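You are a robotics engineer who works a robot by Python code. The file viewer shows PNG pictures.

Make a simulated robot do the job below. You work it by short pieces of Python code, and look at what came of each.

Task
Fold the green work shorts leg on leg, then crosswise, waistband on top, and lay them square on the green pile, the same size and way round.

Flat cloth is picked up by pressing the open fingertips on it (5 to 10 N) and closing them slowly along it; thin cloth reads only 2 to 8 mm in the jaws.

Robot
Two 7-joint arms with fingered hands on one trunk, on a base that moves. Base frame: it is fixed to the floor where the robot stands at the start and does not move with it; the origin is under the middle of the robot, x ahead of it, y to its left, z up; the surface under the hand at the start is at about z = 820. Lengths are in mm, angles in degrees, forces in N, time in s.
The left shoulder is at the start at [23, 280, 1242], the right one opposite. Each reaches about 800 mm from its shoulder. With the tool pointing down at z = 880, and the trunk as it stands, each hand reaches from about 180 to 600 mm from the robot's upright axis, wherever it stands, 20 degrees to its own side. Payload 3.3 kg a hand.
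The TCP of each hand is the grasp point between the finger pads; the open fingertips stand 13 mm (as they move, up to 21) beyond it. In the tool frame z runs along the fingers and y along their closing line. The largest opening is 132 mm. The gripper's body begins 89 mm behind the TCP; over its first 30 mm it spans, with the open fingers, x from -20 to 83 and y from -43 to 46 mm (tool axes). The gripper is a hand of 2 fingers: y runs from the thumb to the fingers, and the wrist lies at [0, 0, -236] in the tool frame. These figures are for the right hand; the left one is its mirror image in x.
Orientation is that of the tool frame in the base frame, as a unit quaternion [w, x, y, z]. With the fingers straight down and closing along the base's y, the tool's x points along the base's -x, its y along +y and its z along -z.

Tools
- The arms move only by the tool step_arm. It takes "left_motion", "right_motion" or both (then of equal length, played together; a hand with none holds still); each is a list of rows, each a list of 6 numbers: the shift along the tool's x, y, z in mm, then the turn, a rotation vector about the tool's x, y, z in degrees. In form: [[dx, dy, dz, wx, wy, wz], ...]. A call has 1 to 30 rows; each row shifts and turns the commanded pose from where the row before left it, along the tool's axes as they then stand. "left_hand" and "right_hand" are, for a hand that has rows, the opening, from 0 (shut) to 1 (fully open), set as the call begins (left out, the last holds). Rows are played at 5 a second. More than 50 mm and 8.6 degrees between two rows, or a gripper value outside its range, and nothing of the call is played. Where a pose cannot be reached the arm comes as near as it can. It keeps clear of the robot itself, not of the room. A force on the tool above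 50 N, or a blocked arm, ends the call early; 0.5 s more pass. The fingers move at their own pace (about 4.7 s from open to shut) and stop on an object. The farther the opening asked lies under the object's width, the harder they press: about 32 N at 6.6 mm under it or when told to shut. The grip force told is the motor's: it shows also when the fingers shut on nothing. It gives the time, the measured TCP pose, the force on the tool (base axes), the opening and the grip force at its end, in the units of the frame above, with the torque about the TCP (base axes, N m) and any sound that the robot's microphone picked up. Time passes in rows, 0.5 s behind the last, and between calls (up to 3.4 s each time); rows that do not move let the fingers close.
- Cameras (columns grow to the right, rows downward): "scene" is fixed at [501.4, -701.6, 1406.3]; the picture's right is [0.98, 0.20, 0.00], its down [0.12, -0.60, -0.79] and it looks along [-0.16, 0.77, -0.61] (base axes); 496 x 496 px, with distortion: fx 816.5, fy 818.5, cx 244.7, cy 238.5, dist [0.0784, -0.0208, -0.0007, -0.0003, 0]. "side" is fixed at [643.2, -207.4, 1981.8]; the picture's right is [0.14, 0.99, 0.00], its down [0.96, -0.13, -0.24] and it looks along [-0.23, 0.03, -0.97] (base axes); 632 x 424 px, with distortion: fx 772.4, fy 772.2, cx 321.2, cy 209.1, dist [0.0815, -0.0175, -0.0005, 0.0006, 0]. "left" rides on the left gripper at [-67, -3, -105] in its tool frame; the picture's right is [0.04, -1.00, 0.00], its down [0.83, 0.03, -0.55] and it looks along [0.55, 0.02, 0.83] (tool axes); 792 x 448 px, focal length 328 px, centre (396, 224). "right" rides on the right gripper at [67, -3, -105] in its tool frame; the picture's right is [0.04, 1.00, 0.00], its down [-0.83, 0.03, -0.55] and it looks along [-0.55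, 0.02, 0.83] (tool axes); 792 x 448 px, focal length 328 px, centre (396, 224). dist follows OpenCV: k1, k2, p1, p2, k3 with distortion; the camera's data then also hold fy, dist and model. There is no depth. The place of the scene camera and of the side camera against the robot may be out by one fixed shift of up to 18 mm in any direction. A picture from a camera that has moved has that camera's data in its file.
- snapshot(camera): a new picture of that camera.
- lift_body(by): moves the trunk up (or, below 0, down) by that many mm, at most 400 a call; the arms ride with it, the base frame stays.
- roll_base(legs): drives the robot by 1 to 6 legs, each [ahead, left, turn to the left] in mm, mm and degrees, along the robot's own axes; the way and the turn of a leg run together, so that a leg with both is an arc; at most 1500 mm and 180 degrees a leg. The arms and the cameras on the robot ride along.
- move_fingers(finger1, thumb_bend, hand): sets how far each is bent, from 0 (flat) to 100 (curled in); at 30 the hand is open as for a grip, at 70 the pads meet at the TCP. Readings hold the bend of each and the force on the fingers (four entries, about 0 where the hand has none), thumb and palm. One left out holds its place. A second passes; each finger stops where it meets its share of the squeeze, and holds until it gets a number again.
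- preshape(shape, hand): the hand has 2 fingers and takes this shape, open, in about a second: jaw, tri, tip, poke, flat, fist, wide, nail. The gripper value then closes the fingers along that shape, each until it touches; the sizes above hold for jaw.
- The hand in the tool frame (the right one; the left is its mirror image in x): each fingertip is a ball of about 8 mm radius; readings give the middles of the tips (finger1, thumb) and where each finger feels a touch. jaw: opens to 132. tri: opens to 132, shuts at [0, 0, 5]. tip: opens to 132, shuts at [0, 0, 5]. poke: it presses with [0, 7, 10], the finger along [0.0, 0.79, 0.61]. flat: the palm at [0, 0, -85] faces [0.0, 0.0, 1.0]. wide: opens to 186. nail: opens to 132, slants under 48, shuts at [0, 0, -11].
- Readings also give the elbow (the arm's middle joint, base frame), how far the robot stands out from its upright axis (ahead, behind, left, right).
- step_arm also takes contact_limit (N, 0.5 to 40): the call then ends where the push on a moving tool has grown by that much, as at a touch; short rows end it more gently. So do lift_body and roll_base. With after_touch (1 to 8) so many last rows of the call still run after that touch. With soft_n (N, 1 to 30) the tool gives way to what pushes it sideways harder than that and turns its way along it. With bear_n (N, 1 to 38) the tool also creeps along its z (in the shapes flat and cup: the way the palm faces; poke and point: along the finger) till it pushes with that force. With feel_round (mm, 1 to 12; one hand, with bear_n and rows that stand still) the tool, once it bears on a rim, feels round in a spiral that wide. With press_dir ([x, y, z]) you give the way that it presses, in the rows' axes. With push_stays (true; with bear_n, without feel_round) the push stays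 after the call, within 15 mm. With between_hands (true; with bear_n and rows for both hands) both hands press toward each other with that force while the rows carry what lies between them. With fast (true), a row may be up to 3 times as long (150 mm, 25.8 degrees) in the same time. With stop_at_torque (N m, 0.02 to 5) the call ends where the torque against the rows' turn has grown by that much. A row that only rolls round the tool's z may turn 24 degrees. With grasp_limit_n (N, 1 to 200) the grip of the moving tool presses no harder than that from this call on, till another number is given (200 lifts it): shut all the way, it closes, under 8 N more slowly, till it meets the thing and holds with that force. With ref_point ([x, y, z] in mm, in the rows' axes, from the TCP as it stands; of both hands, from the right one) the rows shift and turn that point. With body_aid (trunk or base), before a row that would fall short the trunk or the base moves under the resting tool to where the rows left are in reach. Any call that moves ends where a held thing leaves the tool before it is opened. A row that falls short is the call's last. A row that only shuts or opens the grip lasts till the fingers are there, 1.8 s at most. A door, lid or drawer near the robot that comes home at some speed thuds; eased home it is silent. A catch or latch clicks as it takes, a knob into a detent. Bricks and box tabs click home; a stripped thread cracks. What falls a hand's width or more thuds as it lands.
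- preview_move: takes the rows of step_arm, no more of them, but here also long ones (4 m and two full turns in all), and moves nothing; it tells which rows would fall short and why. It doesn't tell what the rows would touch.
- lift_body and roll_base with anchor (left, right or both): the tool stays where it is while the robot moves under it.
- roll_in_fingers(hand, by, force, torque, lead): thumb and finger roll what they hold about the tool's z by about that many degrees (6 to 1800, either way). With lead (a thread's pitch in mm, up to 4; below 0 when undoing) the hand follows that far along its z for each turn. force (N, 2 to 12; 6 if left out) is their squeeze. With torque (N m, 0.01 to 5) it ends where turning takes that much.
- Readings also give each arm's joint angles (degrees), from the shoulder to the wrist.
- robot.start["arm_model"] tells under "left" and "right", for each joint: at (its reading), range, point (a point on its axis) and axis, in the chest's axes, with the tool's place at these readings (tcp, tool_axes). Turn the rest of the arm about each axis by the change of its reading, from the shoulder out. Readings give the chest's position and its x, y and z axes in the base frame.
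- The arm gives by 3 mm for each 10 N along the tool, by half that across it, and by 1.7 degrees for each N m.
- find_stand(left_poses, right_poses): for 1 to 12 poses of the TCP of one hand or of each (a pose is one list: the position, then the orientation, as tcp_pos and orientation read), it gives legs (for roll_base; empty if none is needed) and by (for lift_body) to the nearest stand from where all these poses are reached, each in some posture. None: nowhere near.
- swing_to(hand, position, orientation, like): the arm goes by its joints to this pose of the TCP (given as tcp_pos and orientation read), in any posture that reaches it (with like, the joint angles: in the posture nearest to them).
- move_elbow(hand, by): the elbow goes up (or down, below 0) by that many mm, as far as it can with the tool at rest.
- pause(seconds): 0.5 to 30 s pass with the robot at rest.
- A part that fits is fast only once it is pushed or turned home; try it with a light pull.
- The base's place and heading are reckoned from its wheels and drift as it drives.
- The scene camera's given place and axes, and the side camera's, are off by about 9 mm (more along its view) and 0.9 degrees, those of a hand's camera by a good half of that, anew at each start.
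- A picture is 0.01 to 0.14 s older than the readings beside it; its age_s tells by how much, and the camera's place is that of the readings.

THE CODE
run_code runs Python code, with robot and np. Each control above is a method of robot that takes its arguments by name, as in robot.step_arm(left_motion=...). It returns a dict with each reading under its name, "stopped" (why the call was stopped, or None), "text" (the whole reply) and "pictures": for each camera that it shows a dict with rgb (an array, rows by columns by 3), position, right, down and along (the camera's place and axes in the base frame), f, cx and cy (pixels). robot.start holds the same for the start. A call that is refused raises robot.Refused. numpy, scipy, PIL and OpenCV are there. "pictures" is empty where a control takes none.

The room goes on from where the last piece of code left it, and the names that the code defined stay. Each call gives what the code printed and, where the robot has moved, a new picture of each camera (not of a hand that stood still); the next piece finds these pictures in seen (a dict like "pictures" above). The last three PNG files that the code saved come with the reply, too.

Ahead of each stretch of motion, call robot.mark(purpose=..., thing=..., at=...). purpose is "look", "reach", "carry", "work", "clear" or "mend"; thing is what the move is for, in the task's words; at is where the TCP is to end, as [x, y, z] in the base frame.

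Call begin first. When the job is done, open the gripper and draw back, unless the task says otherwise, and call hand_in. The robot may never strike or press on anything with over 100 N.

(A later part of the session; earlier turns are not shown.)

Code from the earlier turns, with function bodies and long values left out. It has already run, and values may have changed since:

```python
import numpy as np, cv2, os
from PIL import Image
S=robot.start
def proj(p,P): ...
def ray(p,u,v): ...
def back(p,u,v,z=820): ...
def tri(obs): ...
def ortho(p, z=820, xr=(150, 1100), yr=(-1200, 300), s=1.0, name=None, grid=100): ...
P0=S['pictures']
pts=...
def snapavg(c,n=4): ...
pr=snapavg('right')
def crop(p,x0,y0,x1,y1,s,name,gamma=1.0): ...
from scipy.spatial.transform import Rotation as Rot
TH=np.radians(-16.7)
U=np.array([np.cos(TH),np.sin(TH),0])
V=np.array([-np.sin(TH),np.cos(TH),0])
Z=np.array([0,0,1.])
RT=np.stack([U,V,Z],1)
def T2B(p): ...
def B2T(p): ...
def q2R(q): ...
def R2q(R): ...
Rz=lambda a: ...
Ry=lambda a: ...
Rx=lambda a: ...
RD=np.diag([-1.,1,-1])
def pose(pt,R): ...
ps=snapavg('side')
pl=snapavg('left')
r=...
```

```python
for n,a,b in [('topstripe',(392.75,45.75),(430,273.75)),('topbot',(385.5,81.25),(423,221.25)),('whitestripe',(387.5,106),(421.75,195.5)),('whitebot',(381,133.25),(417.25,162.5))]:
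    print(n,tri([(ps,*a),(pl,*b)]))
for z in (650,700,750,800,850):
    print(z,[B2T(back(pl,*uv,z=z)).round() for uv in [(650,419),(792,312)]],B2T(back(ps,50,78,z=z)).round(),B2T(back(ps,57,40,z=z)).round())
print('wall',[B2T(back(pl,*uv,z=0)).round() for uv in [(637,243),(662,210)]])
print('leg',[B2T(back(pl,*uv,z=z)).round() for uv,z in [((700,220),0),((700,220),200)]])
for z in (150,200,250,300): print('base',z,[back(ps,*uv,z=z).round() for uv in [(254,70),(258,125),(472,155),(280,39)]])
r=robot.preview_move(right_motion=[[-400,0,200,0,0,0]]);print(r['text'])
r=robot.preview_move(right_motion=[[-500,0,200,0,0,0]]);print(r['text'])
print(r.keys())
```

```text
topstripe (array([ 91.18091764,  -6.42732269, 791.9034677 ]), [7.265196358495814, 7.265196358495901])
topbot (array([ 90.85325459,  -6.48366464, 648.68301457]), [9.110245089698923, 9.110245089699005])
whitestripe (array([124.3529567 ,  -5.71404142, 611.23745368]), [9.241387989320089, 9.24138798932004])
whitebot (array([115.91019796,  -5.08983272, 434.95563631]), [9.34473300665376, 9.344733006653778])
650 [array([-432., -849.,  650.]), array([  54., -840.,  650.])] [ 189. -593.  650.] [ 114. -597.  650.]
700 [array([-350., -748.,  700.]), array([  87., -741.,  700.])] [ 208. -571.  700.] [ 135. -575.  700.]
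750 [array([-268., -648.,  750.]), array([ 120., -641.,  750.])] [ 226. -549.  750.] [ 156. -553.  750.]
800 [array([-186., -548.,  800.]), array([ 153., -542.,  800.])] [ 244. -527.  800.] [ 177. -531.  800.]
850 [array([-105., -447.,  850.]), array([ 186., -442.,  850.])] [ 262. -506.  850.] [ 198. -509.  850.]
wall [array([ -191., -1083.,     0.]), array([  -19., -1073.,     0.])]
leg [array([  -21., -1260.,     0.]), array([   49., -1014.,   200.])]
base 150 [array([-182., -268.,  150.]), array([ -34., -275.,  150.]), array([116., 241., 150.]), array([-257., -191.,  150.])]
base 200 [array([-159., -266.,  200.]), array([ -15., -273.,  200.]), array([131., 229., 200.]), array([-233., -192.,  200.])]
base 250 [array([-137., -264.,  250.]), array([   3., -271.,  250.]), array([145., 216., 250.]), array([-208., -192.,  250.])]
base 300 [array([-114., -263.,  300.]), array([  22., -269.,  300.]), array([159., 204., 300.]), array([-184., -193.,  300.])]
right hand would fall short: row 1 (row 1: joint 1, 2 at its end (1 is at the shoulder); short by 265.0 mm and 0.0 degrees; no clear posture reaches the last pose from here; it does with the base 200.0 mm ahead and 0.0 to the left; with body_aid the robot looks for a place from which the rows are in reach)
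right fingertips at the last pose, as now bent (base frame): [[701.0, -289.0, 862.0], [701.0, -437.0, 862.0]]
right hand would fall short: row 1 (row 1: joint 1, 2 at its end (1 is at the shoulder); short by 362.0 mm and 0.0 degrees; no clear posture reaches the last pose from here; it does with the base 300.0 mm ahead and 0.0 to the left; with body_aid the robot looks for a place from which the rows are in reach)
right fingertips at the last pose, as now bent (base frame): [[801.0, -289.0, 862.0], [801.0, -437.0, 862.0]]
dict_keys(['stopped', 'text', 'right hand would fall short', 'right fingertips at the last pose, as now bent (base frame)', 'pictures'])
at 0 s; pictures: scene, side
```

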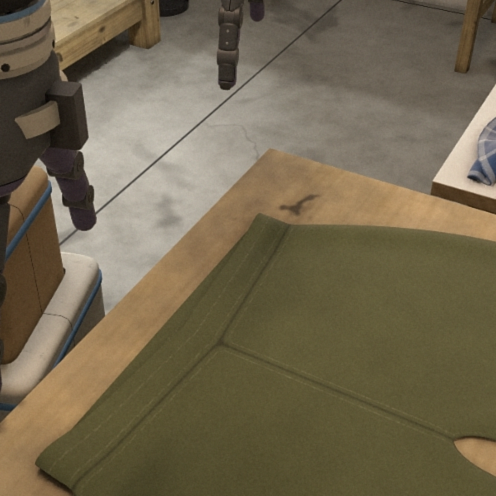

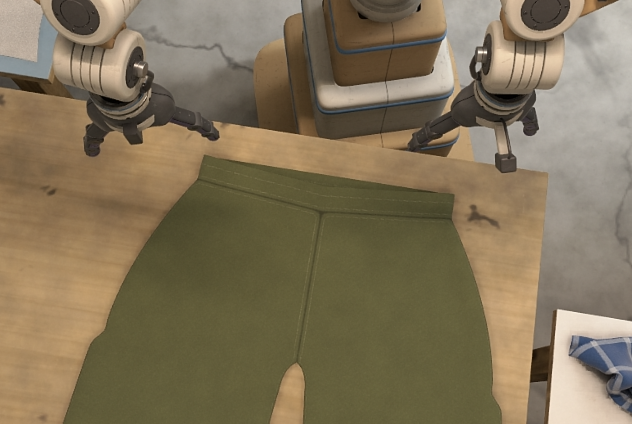

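```python
ST=dict(S)
def cur(h): return np.array(ST[h+'_tcp_pos'],float),q2R(ST[h+'_orientation'])
def row(p0,R0,p1,R1):
    return [float(x) for x in R0.T@(np.asarray(p1)-p0)]+[float(x) for x in Rot.from_matrix(R0.T@R1).as_rotvec(degrees=True)]
p0,R0=cur('right')
for z in (1240,1100,1000,900,750,600):
    for x in (760,820,900):
        r=robot.preview_move(right_motion=[row(p0,R0,[x,-280,z],Ry(-90)@RD)])
        t=r.get('right hand would fall short',r['text'])
        print(z,x,t[t.find('degrees;')+8:][:200])
```

```text
1240 760  another posture of the arm reaches the last pose; with body_aid the robot looks for a place from which the rows are in reach)
1240 820  another posture of the arm reaches the last pose; with body_aid the robot looks for a place from which the rows are in reach)
1240 900  no clear posture reaches the last pose from here; it does with the base 200.0 mm ahead and 0.0 to the left; with body_aid the robot looks for a place from which the rows are in reach)
1100 760  another posture of the arm reaches the last pose; with body_aid the robot looks for a place from which the rows are in reach)
1100 820  the last pose is in reach with the trunk moved by -50.0 mm; with body_aid the robot looks for a place from which the rows are in reach)
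1100 900  no clear posture reaches the last pose from here; it does with the base 200.0 mm ahead and 0.0 to the left; with body_aid the robot looks for a place from which the rows are in reach)
1000 760  another posture of the arm reaches the last pose; with body_aid the robot looks for a place from which the rows are in reach)
1000 820  the last pose is in reach with the trunk moved by -150.0 mm; with body_aid the robot looks for a place from which the rows are in reach)
1000 900  no clear posture reaches the last pose from here; it does with the base 100.0 mm ahead and 0.0 to the left and the trunk moved by -300.0; with body_aid the robot looks for a place from which the rows
900 760  the last pose is in reach with the trunk moved by -200.0 mm; with body_aid the robot looks for a place from which the rows are in reach)
900 820  the last pose is in reach with the trunk moved by -200.0 mm; with body_aid the robot looks for a place from which the rows are in reach)
900 900  no clear posture reaches the last pose from here; it does with the base 100.0 mm ahead and 0.0 to the left and the trunk moved by -300.0; with body_aid the robot looks for a place from which the rows
750 760  the last pose is in reach with the trunk moved by -300.0 mm; with body_aid the robot looks for a place from which the rows are in reach)
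750 820  the last pose is in reach with the trunk moved by -400.0 mm; with body_aid the robot looks for a place from which the rows are in reach)
750 900  the last pose is in reach with the trunk moved by -500.0 mm; with body_aid the robot looks for a place from which the rows are in reach)
600 760  the last pose is in reach with the trunk moved by -400.0 mm; with body_aid the robot looks for a place from which the rows are in reach)
600 820  the last pose is in reach with the trunk moved by -500.0 mm; with body_aid the robot looks for a place from which the rows are in reach)
600 900  no clear posture reaches the last pose from here; it does with the base 300.0 mm ahead and 0.0 to the left and the trunk moved by -300.0; with body_aid the robot looks for a place from which the rows
at 0 s; pictures: scene, side
```

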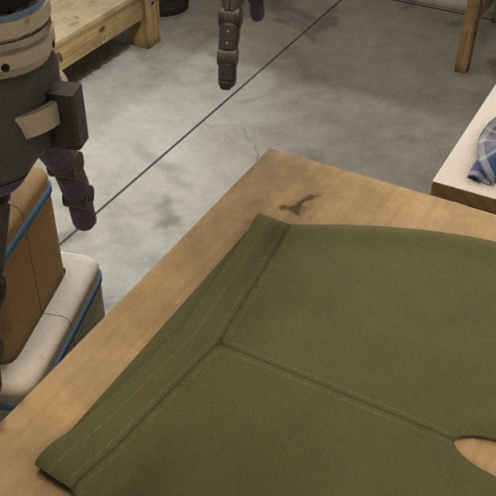

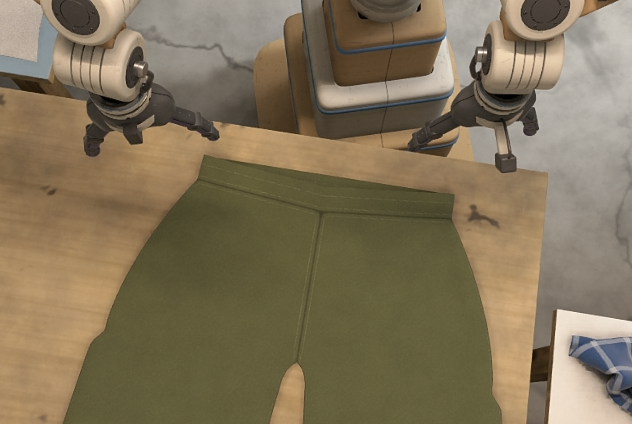

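```python
from scipy.optimize import least_squares
AM=S['arm_model']
def rotm(a,t):
    K=np.array([[0,-a[2],a[1]],[a[2],0,-a[0]],[-a[1],a[0],0]]);return np.eye(3)+np.sin(t)*K+(1-np.cos(t))*K@K
MD={h:dict(at=np.array(AM[h]['at']),rng=np.array(AM[h]['range']),pt=np.array(AM[h]['point']),ax=np.array([np.array(a)/np.linalg.norm(a) for a in AM[h]['axis']]),tcp=np.array(AM[h]['tcp']),R=Rot.from_matrix(np.array(AM[h]['tool_axes']).T).as_matrix()) for h in ('left','right')}
def fk(h,q,jac=False):
    m=MD[h];R=np.eye(3);t=np.zeros(3);pts=[];axs=[]
    for i in range(7):
        pts.append(R@m['pt'][i]+t);axs.append(R@m['ax'][i])
        Ri=rotm(m['ax'][i],np.radians(q[i]-m['at'][i]));ti=m['pt'][i]-Ri@m['pt'][i]
        t=R@ti+t;R=R@Ri
    p=R@m['tcp']+t
    if jac:
        J=np.array([np.r_[np.cross(a,p-c),a] for a,c in zip(axs,pts)]).T
        return p,R@m['R'],np.array(pts),J
    return p,R@m['R'],np.array(pts)
CA=np.array(S['chest axes']).T
print(CA@fk('right',MD['right']['at'])[0]+S['chest position'],S['right_tcp_pos'])
def chestT(u,v,hd,dz):
    # chest pose in table frame for stand (u,v,heading in table frame, trunk change)
    R=Rz(hd);return np.array([u,v,0])+R@np.array([8.5,-1.8,1241.1+dz]),R@CA
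def ik(h,p,R,q0,ch,mar=3,it=80,free_roll=False):
    c,C=ch;pc=C.T@(np.asarray(p,float)-c);Rc=C.T@R
    m=MD[h];lo=m['rng'][:,0]+mar;hi=m['rng'][:,1]-mar;q=np.clip(np.array(q0,float),lo,hi);W=200.
    for k in range(it):
        pp,RR,pts,J=fk(h,q,True)
        e=np.r_[pc-pp,W*Rot.from_matrix(Rc@RR.T).as_rotvec()]
        if np.linalg.norm(e)<0.3:break
        J=J.copy();J[3:]*=W
        act=np.ones(7,bool)
        for _ in range(3):
            Ja=J*act;dq=np.degrees(Ja.T@np.linalg.solve(Ja@Ja.T+100*np.eye(6),e))
            bad=((q<=lo)&(dq<0))|((q>=hi)&(dq>0))
            if not bad.any():break
            act&=~bad
        dq*=min(1,20/max(1e-9,abs(dq).max()));q=np.clip(q+dq,lo,hi)
    pp,RR,pts=fk(h,q)
    return q,float(np.linalg.norm(pc-pp)),float(np.degrees(np.linalg.norm(Rot.from_matrix(Rc@RR.T).as_rotvec()))),(C@pts.T).T+c
rng=np.random.default_rng(0)
def iks(h,p,R,ch,n=25):
    out=[];m=MD[h]
    for i in range(n):
        q,e,a,pts=ik(h,p,R,rng.uniform(m['rng'][:,0],m['rng'][:,1]),ch,it=50)
        if e<2 and a<1: out.append((np.minimum(q-m['rng'][:,0],m['rng'][:,1]-q)[:6].min(),q,pts))
    out.sort(key=lambda x:-x[0]);return out
def toolR(tilt,az,roll):
    # tool tilted by 'tilt' from straight down toward azimuth az; roll = yaw of the untilted tool
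    return Rz(az)@Ry(-tilt)@Rz(-az)@Rz(roll)@RD
np.set_printoptions(suppress=True,precision=1,linewidth=160)
for name,h,p,R,st in [('R hem start','right',(800,-360,835),toolR(15,15,0),(145,-245,20,-100)),
 ('R hem start','right',(800,-360,835),toolR(25,15,0),(145,-245,20,-100)),
 ('L waist start','left',(350,-240,835),toolR(0,0,0),(145,-245,20,-100)),
 ('L waist start','left',(350,-240,835),toolR(0,0,180),(145,-245,20,-100)),
 ('R hem end','right',(800,265,835),toolR(35,45,0),(145,-30,45,-100)),
 ('L waist end','left',(350,140,835),toolR(30,-90,0),(145,-30,45,-100)),
 ('L hem start','left',(800,-360,835),toolR(25,-45,0),(145,-150,-45,-100)),
 ('R waist start','right',(350,-240,835),toolR(0,0,0),(145,-150,-45,-100)),
 ('L hem end','left',(800,265,835),toolR(35,0,0),(145,-40,0,-100)),
 ('R waist end','right',(350,140,835),toolR(0,0,0),(145,-40,0,-100)),
 ]:
    o=iks(h,p,R,chestT(*st));print(name,len(o))
    for m_,q,pts in o[:5]: print('   ',round(m_),q,'elbow',pts[3])
```

```text
[ 298.5017  -361.9161  1068.16133] [302.0, -363.6, 1065.7]
R hem start 7
    15 [  54.5    3.8   -9.    58.4   48.2  -99.7 -113.3] elbow [ 504.5 -427.7  991.9]
    10 [ 91.  -12.5  94.3  43.5  73.7  -3.4 169. ] elbow [ 524.5 -367.  1140.4]
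    10 [ 62.5  10.8   9.4  42.9 -74.4 -90.8 -10.1] elbow [ 532.1 -464.9 1030.7]
    8 [ 89.1  23.4 -87.9  41.6 -75.8  -7.9  37. ] elbow [ 556.  -488.7 1134.1]
    3 [107.8  -7.3 144.   61.4  39.2  25.1 134.6] elbow [ 524.6 -383.1 1204.6]
R hem start 9
    25 [  96.1   34.2 -108.1   72.2  -58.7   -8.6   58.3] elbow [ 552.4 -545.  1156.2]
    25 [  95.4   34.4 -106.8   72.   -59.3   -9.2   57.7] elbow [ 552.4 -545.6 1154. ]
    24 [  94.8   34.5 -105.5   71.8  -60.    -9.8   57.2] elbow [ 552.4 -546.3 1151.8]
    21 [ 91.3  35.1 -98.2  70.6 -63.4 -13.1  53.9] elbow [ 552.2 -548.5 1139.8]
    15 [  49.     2.1   -9.3   68.4   69.1  -93.7 -131.8] elbow [ 487.  -424.8  968.1]
L waist start 0
L waist start 0
R hem end 17
    37 [  89.5   14.1 -107.4   42.3  -46.9   -6.1   76.4] elbow [ 596.   -38.1 1126.5]
    35 [ 62.5  11.6 -26.8  44.9 -42.5 -57.6  13. ] elbow [ 580.3  -55.5 1027.3]
    34 [ 61.7  11.1 -24.9  45.5 -41.1 -58.9  10.5] elbow [ 578.1  -55.1 1023.7]
    22 [ 52.6  -0.6  -4.5  54.   -2.3 -70.7 -38.3] elbow [530.6 -33.  983.6]
    21 [  94.9   12.  -125.9   46.3  -39.2    2.4   90.7] elbow [ 592.2  -32.4 1145.4]
L waist end 6
    19 [ 110.    -1.6 -128.4   98.8  -21.5   29.3 -115.9] elbow [ 183.6  362.3 1220.4]
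    9 [  80.9    5.   -84.4   90.9  -75.3   13.  -138.6] elbow [ 169.9  388.  1093.7]
    4 [  77.8    4.4  -79.7   89.6  -80.1   10.2 -140.4] elbow [ 170.2  384.1 1080.5]
    4 [ 118.    -9.5 -143.3   99.4    0.7   30.5 -106.1] elbow [ 196.1  326.1 1251.4]
    3 [  77.3    4.3  -78.9   89.4  -80.8    9.7 -140.6] elbow [ 170.2  383.4 1078.3]
L hem start 11
    29 [  98.1   24.9 -118.4   58.4  -51.1    3.5  -96. ] elbow [ 625.2  -92.2 1163. ]
    28 [ 51.3   6.3   8.1  61.5 -42.3 -86.7 167.3] elbow [ 556.4 -113.6  979.1]
    27 [ 49.8   4.9   8.3  64.  -33.3 -88.1 158.7] elbow [ 548.8 -116.1  972.5]
    26 [  93.    26.3 -104.7   55.3  -58.1   -3.3 -104.2] elbow [ 627.9  -88.2 1144.7]
    26 [ 48.1   2.8   6.5  67.  -13.3 -89.4 141.2] elbow [ 537.4 -121.   964.8]
R waist start 0
L hem end 12
    32 [ 50.4   8.8  -2.4  59.3 -29.6 -71.3 118.4] elbow [406.9 284.  976.2]
    30 [ 62.4  20.8 -31.6  50.4 -54.  -51.4 159.7] elbow [ 425.   330.1 1030.7]
    30 [  79.1   26.2  -76.3   50.3  -54.3  -24.  -169. ] elbow [ 438.6  344.6 1092.5]
    29 [ 63.5  21.4 -34.3  50.1 -54.6 -49.6 162. ] elbow [ 426.1  332.  1034.9]
    24 [ 48.    1.3   3.7  62.6  -1.9 -74.8  87.8] elbow [402.2 249.  964.4]
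R waist end 0
at 0 s; pictures: none, as the robot has not moved
```

```python
import time
def wristmap(h,dz,R,xs,ys,z=835):
    ch=chestT(0,0,0,dz);sg=1 if h=='left' else -1
    seeds=[np.array(s,float) for s in ([110,0,-128,99,-21,29,-100],[90,25,-100,70,-60,0,-90],[50,5,-10,70,-30,-70,100],[20,20,-40,100,-50,-40,0],[60,60,-100,110,-60,30,-90])]
    print('dz',dz,'cols y',ys)
    for x in xs:
        line=''
        for y in ys:
            best=-1
            for s in seeds:
                q,e,a,pts=ik(h,(x,y,z),R,s,ch,mar=2,it=40)
                if e<2 and a<1: best=max(best,np.minimum(q-MD[h]['rng'][:,0],MD[h]['rng'][:,1]-q)[:6].min())
            line+='%4d'%best
        print(x,line)
t0=time.time()
ys=[-100,-50,0,50,100,150,200,300]
for dz in (0,-100):
    for tl,az in ((0,0),(20,-90),(20,180)):
        print('tilt',tl,az);wristmap('left',dz,toolR(tl,az,0),[180,230,280,350],ys)
print(time.time()-t0)
```

```text
tilt 0 0
dz 0 cols y [-100, -50, 0, 50, 100, 150, 200, 300]
180   -1  -1   3   3   5   6   3  -1
230   -1  -1   6   5  10   6   7   9
280   -1   2   8   8   9   9  11  14
350   -1  -1   9  12  12  13  14  17
tilt 20 -90
dz 0 cols y [-100, -50, 0, 50, 100, 150, 200, 300]
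180    8  16  19  14   7   3   2   7
230   11  20  23  21  16  12  11  16
280   12  22  26  27  26  23  22  26
350   11  21  29  29  30  31  31  31
tilt 20 180
dz 0 cols y [-100, -50, 0, 50, 100, 150, 200, 300]
180   -1   2   8  10  11   9   9   8
230   -1  -1   8  10   9   8   9   8
280   -1  -1   6   9   8   8   9   9
350   -1  -1  -1   4   8   8   9   9
tilt 0 0
dz -100 cols y [-100, -50, 0, 50, 100, 150, 200, 300]
180   -1  -1   3   5   4  -1  -1  -1
230   -1  -1   3  10  12   5  -1  -1
280   -1   2   4  12  18  13   7   2
350   -1  -1   4  12  13   9   5   4
tilt 20 -90
dz -100 cols y [-100, -50, 0, 50, 100, 150, 200, 300]
180    5  12   9  -1  -1  -1  -1  -1
230   10  14  16   9   3  -1  -1   3
280   13  17  22  18  14  11  10  14
350   12  19  19  19  20  20  19  17
tilt 20 180
dz -100 cols y [-100, -50, 0, 50, 100, 150, 200, 300]
180   -1   3   7  15  19  12   8   2
230   -1   2   8  16  17  13   7   3
280   -1  -1   6  14  13  10   5   4
350   -1  -1  -1   8   6   4   4   6
5.956930637359619
at 0 s; pictures: none, as the robot has not moved
```

```python
def standT(r,cur=(-1.4,-0.3,0)):
    if r['legs'] is None: return None
    x,y,h=cur
    for a,l,t in r['legs']:
        c,s=np.cos(np.radians(h)),np.sin(np.radians(h));x+=c*a-s*l;y+=s*a+c*l;h+=t
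    p=B2T([x,y,0]);return (round(p[0]),round(p[1]),round(h-np.degrees(TH)),r['by'])
for h,pt,tl,az in [('right',(600,-950,870),20,-45),('right',(600,-1050,870),40,-45),('right',(500,-1150,900),50,-60),('right',(850,-850,870),50,-30),('right',(900,-750,870),50,-20),('right',(950,-500,870),40,0),
   ('left',(600,-660,870),45,-60),('left',(820,-560,870),50,-45),('left',(820,-660,870),60,-50),('left',(850,250,835),0,0),('left',(900,280,835),0,0),('right',(800,265,835),10,0),('right',(800,265,835),30,0)]:
    r=robot.find_stand(**{h+'_poses':[pose(pt,toolR(tl,az,0))]})
    print(h,pt,tl,az,r['legs'],standT(r))
for a,b,tl in [((600,-660,870),(600,-840,870),55),((820,-620,870),(820,-800,870),65),((780,-600,870),(780,-780,870),65),((800,-660,1130),(800,-840,1130),90)]:
    r=robot.find_stand(left_poses=[pose(a,toolR(tl,-45,0))],right_poses=[pose(b,toolR(tl,-20,0))]);print(a,b,r['legs'],standT(r))
```

```text
right (600, -950, 870) 20 -45 [[75.0, -225.0, 0.0]] (135, -195, 17, -100.0)
right (600, -1050, 870) 40 -45 [[-225.0, -375.0, 0.0], [0.0, 0.0, 15.0]] (-109, -425, 32, -100.0)
right (500, -1150, 900) 50 -60 [[-225.0, -375.0, 0.0], [0.0, 0.0, 15.0]] (-109, -425, 32, -100.0)
right (850, -850, 870) 50 -30 [[75.0, -225.0, 0.0], [0.0, 0.0, 15.0]] (135, -195, 32, -200.0)
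right (900, -750, 870) 50 -20 [[75.0, -225.0, 0.0], [0.0, 0.0, 15.0]] (135, -195, 32, -200.0)
right (950, -500, 870) 40 0 [[150.0, -150.0, 0.0], [0.0, 0.0, 30.0]] (186, -101, 47, -100.0)
left (600, -660, 870) 45 -60 [[0.0, -225.0, 0.0], [0.0, 0.0, -90.0]] (63, -216, -73, 0.0)
left (820, -560, 870) 50 -45 [[75.0, -225.0, 0.0], [0.0, 0.0, -90.0]] (135, -195, -73, -100.0)
left (820, -660, 870) 60 -50 [[75.0, -225.0, 0.0], [0.0, 0.0, -90.0]] (135, -195, -73, -200.0)
left (850, 250, 835) 0 0 [[150.0, -75.0, 0.0], [0.0, 0.0, -60.0]] (164, -29, -43, -200.0)
left (900, 280, 835) 0 0 [[150.0, -75.0, 0.0], [0.0, 0.0, -60.0]] (164, -29, -43, -200.0)
right (800, 265, 835) 10 0 [[150.0, -75.0, 0.0], [0.0, 0.0, 60.0]] (164, -29, 77, -200.0)
right (800, 265, 835) 30 0 [[75.0, 0.0, 0.0], [0.0, 0.0, 60.0]] (71, 21, 77, -100.0)
(600, -660, 870) (600, -840, 870) None None
(820, -620, 870) (820, -800, 870) None None
(780, -600, 870) (780, -780, 870) None None
(800, -660, 1130) (800, -840, 1130) None None
at 0 s; pictures: scene, side
```

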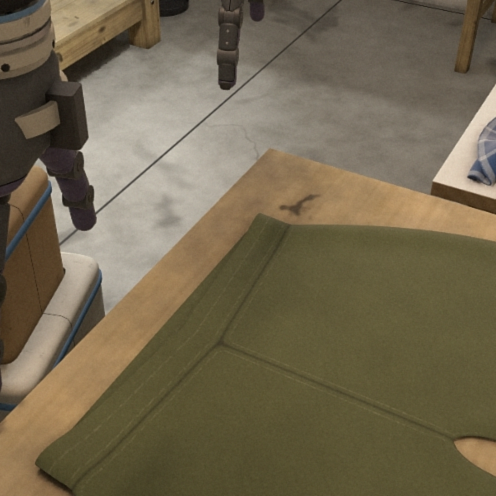

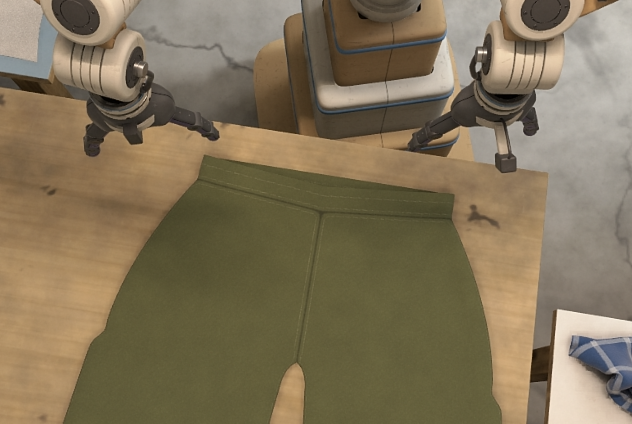

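```python
def upd(r):
    global ST,LAST
    LAST=r
    for k,v in r.items():
        if k not in('pictures','text'): ST[k]=v
    return r
def stand():
    x,y,h=ST['robot x, y, heading'];p=B2T([x,y,0]);return p[0],p[1],h-np.degrees(TH)
def leg_to(u,v,hd,frm=None):
    u0,v0,h0=frm or stand();d=Rz(-h0)@np.array([u-u0,v-v0,0]);ph=np.radians(hd-h0)
    if abs(ph)>1e-4:
        M=np.array([[np.sin(ph),-(1-np.cos(ph))],[1-np.cos(ph),np.sin(ph)]])/ph;d=np.linalg.solve(M,d[:2])
    return [float(d[0]),float(d[1]),float(hd-h0)]
def curT(h):
    p,R=cur(h);return B2T(p),RT.T@R
def status():
    print('t',ST['t'],'stopped',ST.get('stopped'),'stand',np.array(stand()),'chest z',ST['chest position'][2])
    for h in('left','right'):
        p,R=curT(h);print(h,p,'z-axis',(R[:,2]*100).round(),'y-axis',(R[:,1]*100).round(),'F',ST[h+'_wrist_force'],'w',ST[h+'_grip_width'],'g',ST[h+'_grasp_force'],'q',ST[h+'_joint angles'])
def orthoT(p,z=820,ur=(200,1000),vr=(-1100,350),s=1.0,name=None,grid=100,gamma=1.0):
    q=dict(p)
    for k in('position','right','down','along'):q[k]=B2T(p[k])
    if gamma!=1:q['rgb']=(255*(p['rgb']/255.)**gamma).astype(np.uint8)
    return ortho(q,z,ur,vr,s,name,grid)
lg=leg_to(140,-235,10);print(lg)
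robot.mark(purpose='reach',thing='green work shorts, right leg',at=[float(x) for x in T2B((500,-541,1066))])
r=upd(robot.roll_base(legs=[lg]));print(r['text']);status()
```

```text
[83.3832185395504, -260.742856638127, -6.699999999999999]
t: 2.3
left_tcp_pos: [415.7, -260.1, 1043.4]
left_orientation: [-0.001, 0.053, 0.999, 0.002]
left_wrist_force: [0.1, -0.1, -0.2]
left_ft_torque: [0.01, 0.02, 0.0]
left_grip_width: 131.9
left_grasp_force: 0.0
left_shape: jaw
left_bend: [30.0, 30.0]
left_finger forces: [0.0, 0.1, 0.1, 0.0, 0.0, 0.1]
left_fingertips: [[0.3, 73.4, 5.2], [-0.2, -75.2, 5.3]]
left_joint angles: [125.0, -3.9, -109.2, 94.5, -65.5, 32.2, -80.3]
left_elbow: [359.0, -55.0, 1396.0]
right_tcp_pos: [330.1, -654.2, 1065.3]
right_orientation: [-0.002, 0.054, 0.999, 0.001]
right_wrist_force: [-0.1, -0.2, 0.1]
right_ft_torque: [0.04, -0.01, 0.0]
right_grip_width: 131.9
right_grasp_force: 0.0
right_shape: jaw
right_bend: [30.0, 30.0]
right_finger forces: [0.0, 0.1, 0.0, 0.1, 0.0, 0.1]
right_fingertips: [[0.2, 75.0, 5.0], [0.1, -73.7, 4.6]]
right_joint angles: [-21.7, 134.8, 29.5, 127.4, -62.0, 30.6, 65.8]
right_elbow: [145.0, -747.0, 1431.0]
trunk travel left (down, up): [-523.0, 238.0]
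robot x, y, heading: [69.5, -262.3, -6.3]
stands out: [440.0, 300.0, 330.0, 560.0]
chest position: [75.7, -262.9, 1241.1]
chest axes: [[0.9941, -0.107, -0.0184], [0.1071, 0.9942, 0.0024], [0.018, -0.0044, 0.9998]]
t 2.3 stopped None stand [ 141.9 -231.3   10.4] chest z 1241.1
left [ 472.9 -129.7 1043.4] z-axis [  -0.    0. -100.] y-axis [-18.  98.   0.] F [0.1, -0.1, -0.2] w 131.9 g 0.0 q [125.0, -3.9, -109.2, 94.5, -65.5, 32.2, -80.3]
right [ 504.2 -531.7 1065.3] z-axis [  -0.    0. -100.] y-axis [-18.  98.   0.] F [-0.1, -0.2, 0.1] w 131.9 g 0.0 q [-21.7, 134.8, 29.5, 127.4, -62.0, 30.6, 65.8]
at 2 s; pictures: scene, right, left, side
```

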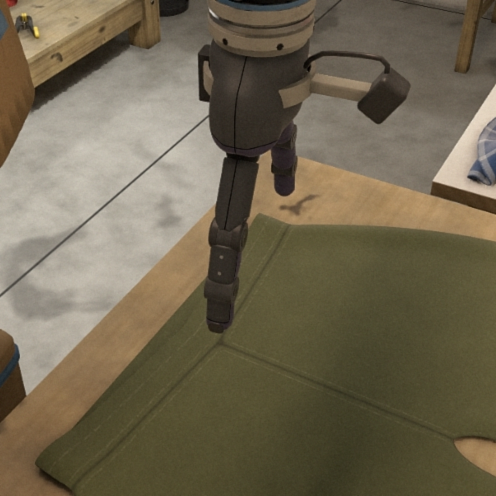

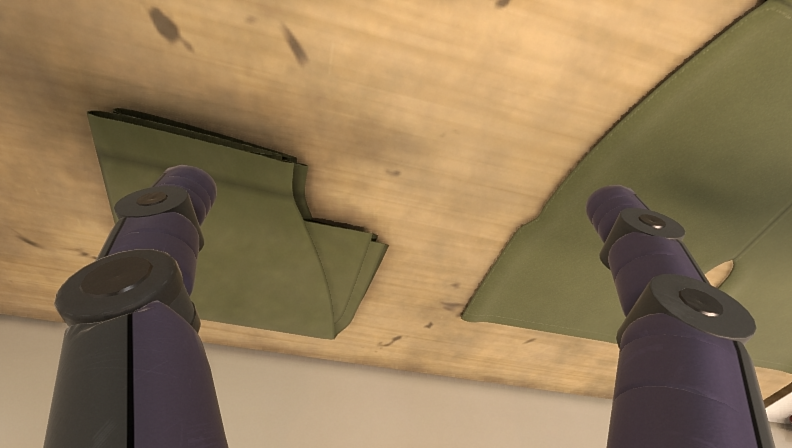

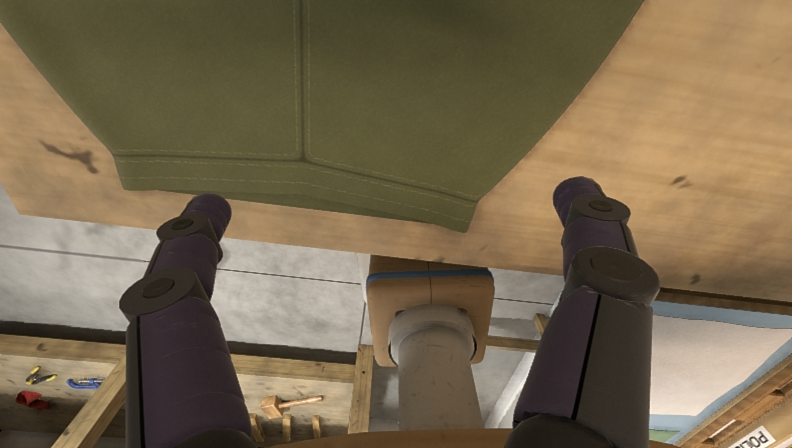

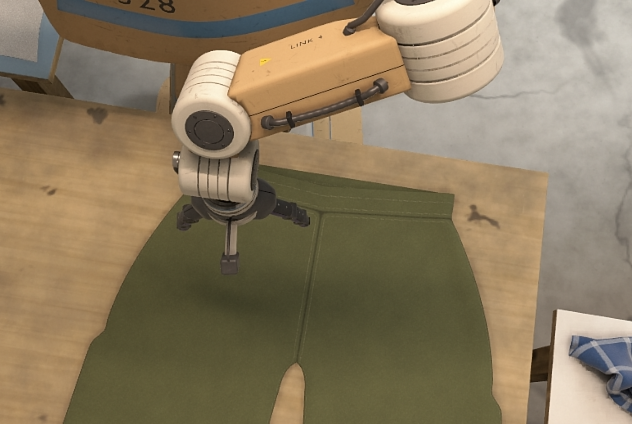

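```python
pr1=snapavg('right');pl1=snapavg('left')
crop(pr1,60,80,420,360,4,'c1.png',0.7)
for n,a,b in [('hemRo',(243.5,327),(461,318)),('crotch',(484.5,291.5),(733,260)),('notch',(285,235),(535,218)),('knot',(216.5,330),(428,325.5)),('pile hemX',(30.5,217),(304,219)),('pile low wb',(30,163),(308,165))]:
    X,e=tri([(pr,*a),(pr1,*b)]);print(n,B2T(X),e)
for n,a,b in [('wR',(740,173),(466,232)),('wL',(381,72),(123,189)),('T',(610,61),(302,159)),('tabc',(225.5,95),(19,213)),('knot',(349,45),(95,169))]:
    X,e=tri([(pl,*a),(pl1,*b)]);print(n,B2T(X),e)
orthoT(pr1,z=825,s=1.1,name='o1.png',gamma=0.8);orthoT(pl1,z=825,ur=(0,700),s=1.1,name='o2.png')
```

```text
hemRo [ 787.5 -369.1  845.6] [1.0755861681607852, 1.0755861681606416]
crotch [609.4 -54.6 837.8] [1.8394769394950818, 1.8394769394950612]
notch [ 606.4 -336.4  835.7] [3.1644516887137883, 3.1644516887139478]
knot [ 819.3 -409.8  839.5] [2.362981852895502, 2.3629818528955595]
pile hemX [ 649.5 -602.2  865.4] [2.6633089991784678, 2.663308999178255]
pile low wb [ 594.  -607.2  844. ] [3.3807442165204633, 3.380744216520462]
wR [ 332.3 -231.9  834.1] [0.12153534347620128, 0.12153534347626639]
wL [332.1 152.3 830.3] [1.0760254669290013, 1.0760254669290439]
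T [392.1 -41.5 826.4] [0.6348598514014702, 0.6348598514016004]
tabc [274.8 291.2 821.6] [0.7085842521177546, 0.7085842521177645]
knot [345.1 185.1 818.2] [0.49982931642635103, 0.49982931642626033]
at 2 s; pictures: c1.png, o1.png, o2.png
```

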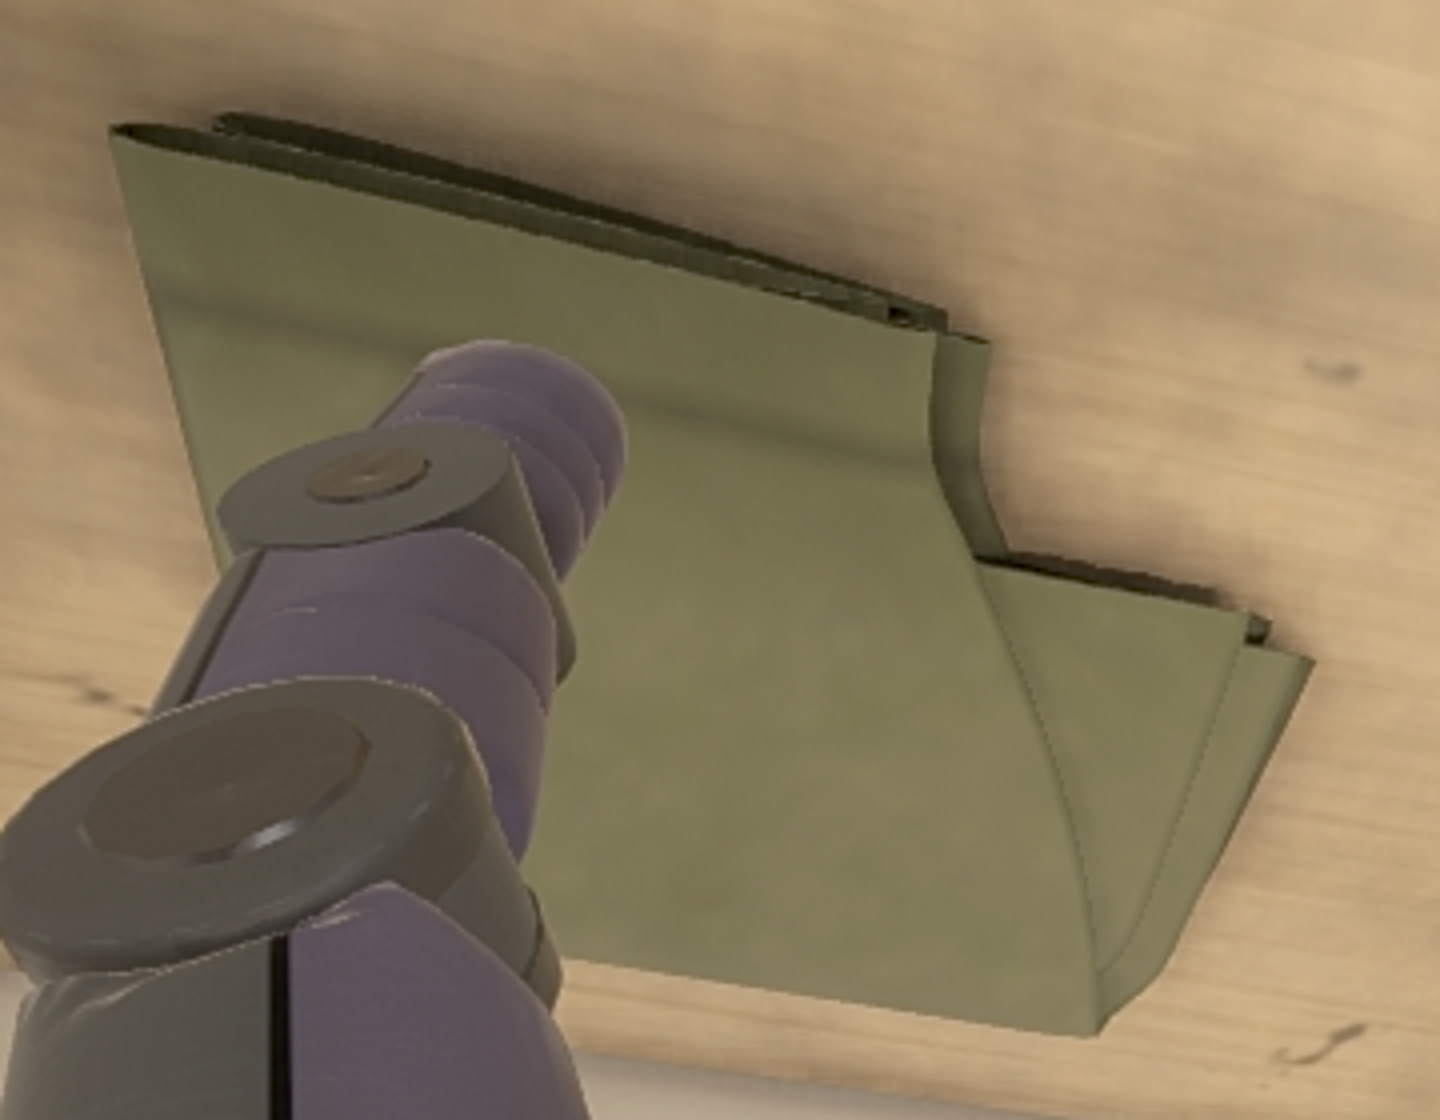

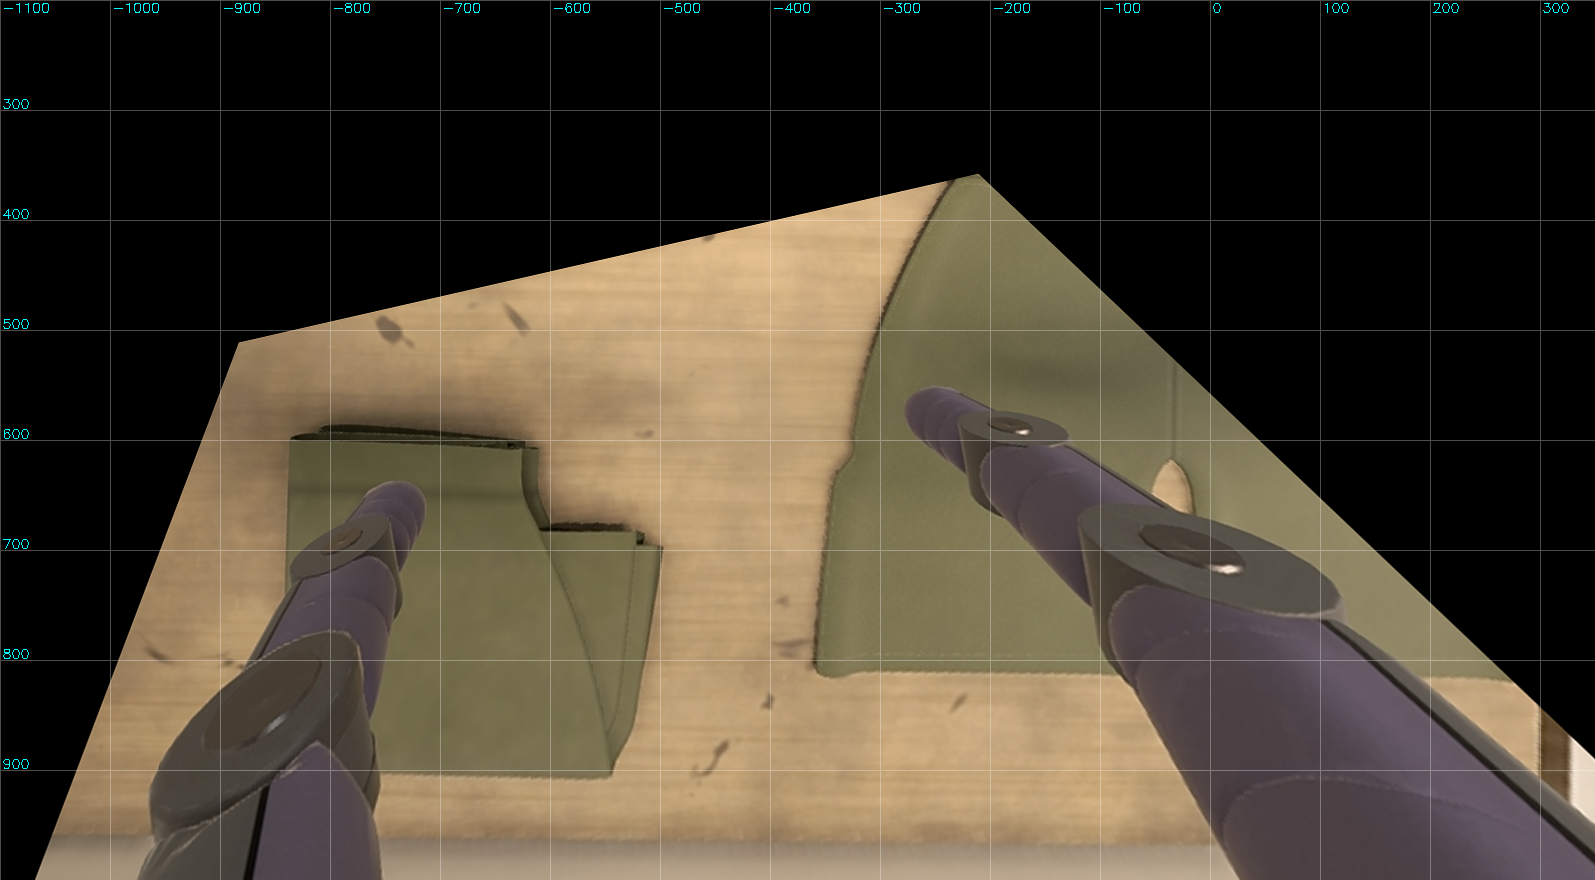

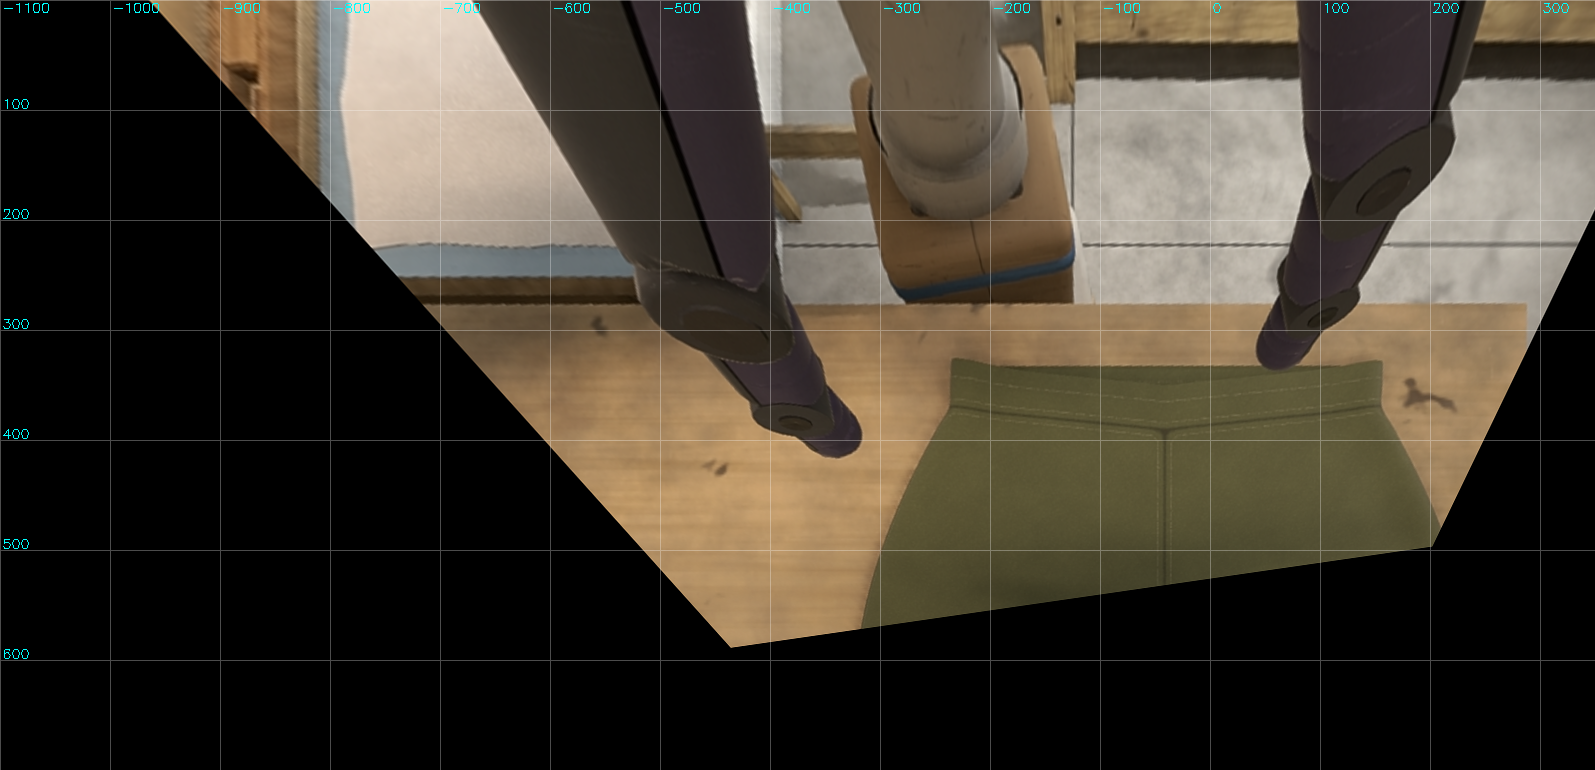

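```python
def margin(h,q): 
    r=MD[h]['rng'];return np.minimum(q-r[:,0],r[:,1]-q)
def ikopt(h,p,R,q0,ch,steps=12,stepdeg=3):
    # IK from q0, then slide in the null space to widen the joint margins
    q,e,a,pts=ik(h,p,R,q0,ch,mar=1)
    r=MD[h]['rng'];mid=r.mean(1);hw=(r[:,1]-r[:,0])/2
    cost=lambda q:np.sum(1/(margin(h,q)+3)**2)
    for k in range(steps):
        if e>2:break
        J=fk(h,q,True)[3];n=np.linalg.svd(J)[2][-1]
        best=None
        for s in(1,-1):
            q2,e2,a2,p2=ik(h,p,R,q+s*stepdeg*n,ch,mar=1)
            if e2<1 and cost(q2)<cost(q)-1e-6 and(best is None or cost(q2)<cost(best[0])):best=(q2,e2,a2,p2)
        if best is None:break
        q,e,a,pts=best
    return q,e,a,pts
def slerp(R0,R1,t): return R0@Rot.from_rotvec(t*Rot.from_matrix(R0.T@R1).as_rotvec()).as_matrix()
VC=-41
RR0=toolR(22,0,180);RR1=Rx(-15)@toolR(25,0,180)
RL0=toolR(20,-30,-30);RL1=Rx(-30)@toolR(5,0,-10)
def foldpose(a):
    t=a/180;c,s=np.cos(np.radians(a)),np.sin(np.radians(a))
    pR=np.array([785,VC-300*c,838+285*s]);pL=np.array([358,VC-178*c,838+165*s])
    Rr=slerp(RR0,RR1,t);Rr=Ry(-18*s)@Rr
    return pL,slerp(RL0,RL1,t),pR,Rr
qL=np.array(ST['left_joint angles']);qR=np.array([96,34,-108,72,-59,-9,-120.])
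s0=(142,-231,10.4);sM=(150,-165,27);sE=(158,-40,52)
for dz in(-70,-100):
  print('dz',dz)
  for a,st in[(0,s0),(30,s0),(60,s0),(75,s0),(60,sM),(75,sM),(90,sM),(110,sM),(120,sM),(110,sE),(120,sE),(150,sE),(180,sE)]:
    pL,Rl,pR,Rr=foldpose(a);ch=chestT(*st,dz)
    l=ikopt('left',pL,Rl,qL,ch);r=ikopt('right',pR,Rr,qR,ch)
    if l[1]<2:qL=l[0]
    if r[1]<2:qR=r[0]
    print(a,st,'L %.0f m%.0f'%(l[1],margin('left',l[0]).min()),l[0].round(),'R %.0f m%.0f'%(r[1],margin('right',r[0]).min()),r[0].round())
```

```text
dz -70
0 (142, -231, 10.4) L 0 m2 [  97.  -21. -105.  123.  -77.  -24.  -77.] R 0 m26 [  92.    4. -118.   39.  -58.    5. -128.]
30 (142, -231, 10.4) L 0 m9 [ 121.  -10. -100.  135.  -59.   -9.  -72.] R 0 m20 [ 112.    1. -123.   55.  -64.    6. -113.]
60 (142, -231, 10.4) L 3 m1 [ 164.   -5. -138.  143.    0.    3.  -82.] R 9 m1 [ 123.  -22. -146.   41.  -53.   30.  -98.]
75 (142, -231, 10.4) L 9 m1 [ 165.    6. -146.  143.   -1.   12.  -92.] R 32 m1 [ 128.  -22. -146.   47.  -42.   27.  -90.]
60 (150, -165, 27) L 0 m16 [127.  -7. -93. 124. -51.   7. -91.] R 0 m14 [ 136.   14. -133.   86.  -70.    6.  -90.]
75 (150, -165, 27) L 0 m16 [128.   4. -95. 128. -49.  11. -95.] R 0 m11 [ 132.   -3. -134.   64.  -73.   15.  -95.]
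90 (150, -165, 27) L 0 m13 [ 125.   15.  -96.  131.  -50.   14. -101.] R 6 m1 [ 121.  -22. -146.   29.  -75.   29. -107.]
110 (150, -165, 27) L 0 m12 [ 122.   29. -101.  132.  -51.   17. -112.] R 37 m1 [ 119.  -22. -146.   29.  -60.   31. -100.]
120 (150, -165, 27) L 0 m14 [ 120.   34. -104.  130.  -51.   18. -118.] R 52 m1 [ 116.  -22. -146.   28.  -52.   30.  -97.]
110 (158, -40, 52) L 0 m10 [ 122.  -13.  -93.  106.  -45.   22. -116.] R 0 m3 [ 144.   17. -144.   95.  -81.   12.  -75.]
120 (158, -40, 52) L 0 m14 [ 119.   -9.  -97.  107.  -44.   23. -120.] R 0 m3 [ 135.   10. -143.   81.  -81.   15.  -78.]
150 (158, -40, 52) L 0 m22 [ 107.   -1. -105.  102.  -45.   22. -133.] R 14 m1 [ 107.   -7. -146.   33.  -79.   23.  -95.]
180 (158, -40, 52) L 0 m23 [  95.   -0. -112.   92.  -43.   22. -143.] R 64 m1 [  94.   -5. -146.   34.  -65.   26.  -84.]
dz -100
0 (142, -231, 10.4) L 0 m3 [ 104.  -20. -101.  126.  -76.  -18.  -75.] R 0 m24 [  97.    5. -119.   43.  -60.    7. -126.]
30 (142, -231, 10.4) L 0 m9 [129.  -7. -98. 135. -55.  -2. -72.] R 0 m20 [ 116.   -0. -125.   54.  -64.   11. -113.]
60 (142, -231, 10.4) L 0 m1 [ 161.    7. -125.  143.  -16.   10.  -80.] R 11 m1 [ 126.  -22. -146.   40.  -54.   33. -100.]
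75 (142, -231, 10.4) L 5 m1 [ 169.   12. -142.  143.   -5.   18.  -90.] R 33 m1 [ 131.  -22. -146.   48.  -41.   29.  -89.]
60 (150, -165, 27) L 0 m18 [140.  -5. -98. 123. -38.  15. -88.] R 0 m13 [ 139.   13. -133.   83.  -71.   11.  -94.]
75 (150, -165, 27) L 0 m17 [132.   6. -93. 127. -48.  17. -94.] R 0 m10 [ 134.   -5. -136.   59.  -74.   20. -100.]
90 (150, -165, 27) L 0 m15 [ 129.   17.  -93.  129.  -50.   20. -100.] R 9 m1 [ 124.  -22. -146.   27.  -76.   31. -110.]
110 (150, -165, 27) L 0 m14 [ 126.   29.  -98.  130.  -51.   23. -111.] R 41 m1 [ 129.  -22. -146.   48.  -56.   23.  -85.]
120 (150, -165, 27) L 0 m15 [ 124.   35. -101.  129.  -52.   24. -117.] R 56 m1 [ 126.  -22. -146.   47.  -50.   21.  -82.]
110 (158, -40, 52) L 0 m12 [ 129.  -11.  -94.  105.  -40.   28. -113.] R 0 m1 [ 147.   16. -144.   91.  -83.   16.  -80.]
120 (158, -40, 52) L 0 m16 [ 123.   -7.  -95.  106.  -44.   28. -118.] R 0 m2 [ 139.    8. -145.   78.  -81.   19.  -83.]
150 (158, -40, 52) L 0 m23 [ 112.   -0. -104.  103.  -43.   27. -130.] R 9 m1 [ 108.   -9. -146.   26.  -83.   23. -102.]
180 (158, -40, 52) L 0 m24 [  99.    1. -110.   95.  -43.   24. -140.] R 63 m1 [  96.   -6. -146.   31.  -69.   28.  -88.]
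at 2 s; pictures: none, as the robot has not moved
```

```python
def TR(tu,tv,roll): # tilt toward +u by tu, toward +v by tv
    return Rx(tv)@Ry(-tu)@Rz(roll)@RD
def best_tilt(h,p,ch,q0,roll,tus,tvs,des,w=2e-6):
    out=[]
    for tu in tus:
        for tv in tvs:
            q,e,a,pts=ikopt(h,p,TR(tu,tv,roll),q0,ch,steps=5,stepdeg=6)
            if e<1.5: out.append((np.sum(1/(margin(h,q)+3)**2)+w*((tu-des[0])**2+(tv-des[1])**2)+(0.002 if q[3]<40 and h else 0),tu,tv,margin(h,q).min(),q))
    out.sort(key=lambda x:x[0]);return out[0] if out else None
t0=time.time()
for dz in(-80,):
  for a,st in[(0,s0),(30,s0),(60,s0),(60,sM),(90,sM),(110,sM),(120,sM),(110,sE),(120,sE),(150,sE),(180,sE)]:
    pL,Rl,pR,Rr=foldpose(a);ch=chestT(*st,dz)
    l=best_tilt('left',pL,ch,[120,0,-100,110,-50,15,-100],0,(-10,0,15,30),(-40,-25,-10,0),(0,-a/6))
    r=best_tilt('right',pR,ch,[100,15,-115,55,-55,5,-110],180,(20,35,50),(-10,0,15,30,45),(20,0))
    print(a,st,'L',l and (l[1:3],round(l[3]),l[4].round()),'R',r and (r[1:3],round(r[3]),r[4].round()))
print(time.time()-t0)
```

```text
0 (142, -231, 10.4) L ((-10, -25), 28, array([  94.,    5., -106.,  113.,  -48.,    4.,  -86.])) R ((35, 15), 40, array([  85.,   29., -100.,   75.,  -44.,  -22., -126.]))
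30 (142, -231, 10.4) L ((-10, -25), 23, array([ 107.,   12., -101.,  121.,  -49.,   15.,  -78.])) R ((35, 15), 29, array([ 110.,   20., -111.,   76.,  -55.,   -7., -108.]))
60 (142, -231, 10.4) L ((-10, -10), 23, array([ 127.,   11., -103.,  121.,  -52.,   35.,  -73.])) R ((35, 30), 32, array([ 116.,    9., -106.,   61.,  -52.,    5., -100.]))
60 (150, -165, 27) L ((0, -25), 24, array([119.,   1., -96., 116., -45.,  21., -79.])) R ((20, 30), 25, array([ 130.,   45., -115.,   84.,  -59.,   18., -101.]))
90 (150, -165, 27) L ((-10, -25), 34, array([ 123.,   12., -104.,  110.,  -45.,   42.,  -95.])) R ((35, 30), 26, array([ 127.,   18., -113.,   75.,  -58.,    2.,  -83.]))
110 (150, -165, 27) L ((-10, -25), 33, array([ 122.,   20., -107.,  110.,  -51.,   44., -107.])) R ((20, 45), 32, array([ 114.,    9., -106.,   47.,  -46.,   18.,  -91.]))
120 (150, -165, 27) L ((-10, -25), 32, array([ 121.,   23., -111.,  110.,  -52.,   44., -112.])) R ((35, 45), 24, array([107.,   1., -96.,  47., -48., -11., -92.]))
110 (158, -40, 52) L ((15, -40), 25, array([ 108.,    2.,  -93.,  115.,  -37.,   14., -101.])) R ((20, 45), 14, array([ 141.,   79., -109.,  113.,  -70.,    1.,  -83.]))
120 (158, -40, 52) L ((15, -40), 28, array([ 106.,    5.,  -96.,  114.,  -36.,   16., -106.])) R ((20, 30), 16, array([ 142.,   55., -123.,  101.,  -68.,    6.,  -78.]))
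150 (158, -40, 52) L ((15, -40), 35, array([  97.,   13., -102.,  109.,  -38.,   18., -123.])) R ((20, 30), 26, array([ 113.,   41., -112.,   85.,  -58.,   -6.,  -79.]))
180 (158, -40, 52) L ((15, -40), 35, array([  86.,   13., -107.,  100.,  -37.,   16., -137.])) R ((20, 30), 37, array([ 85.,  35., -98.,  69., -47., -18., -93.]))
4.743957757949829
at 2 s; pictures: none, as the robot has not moved
```

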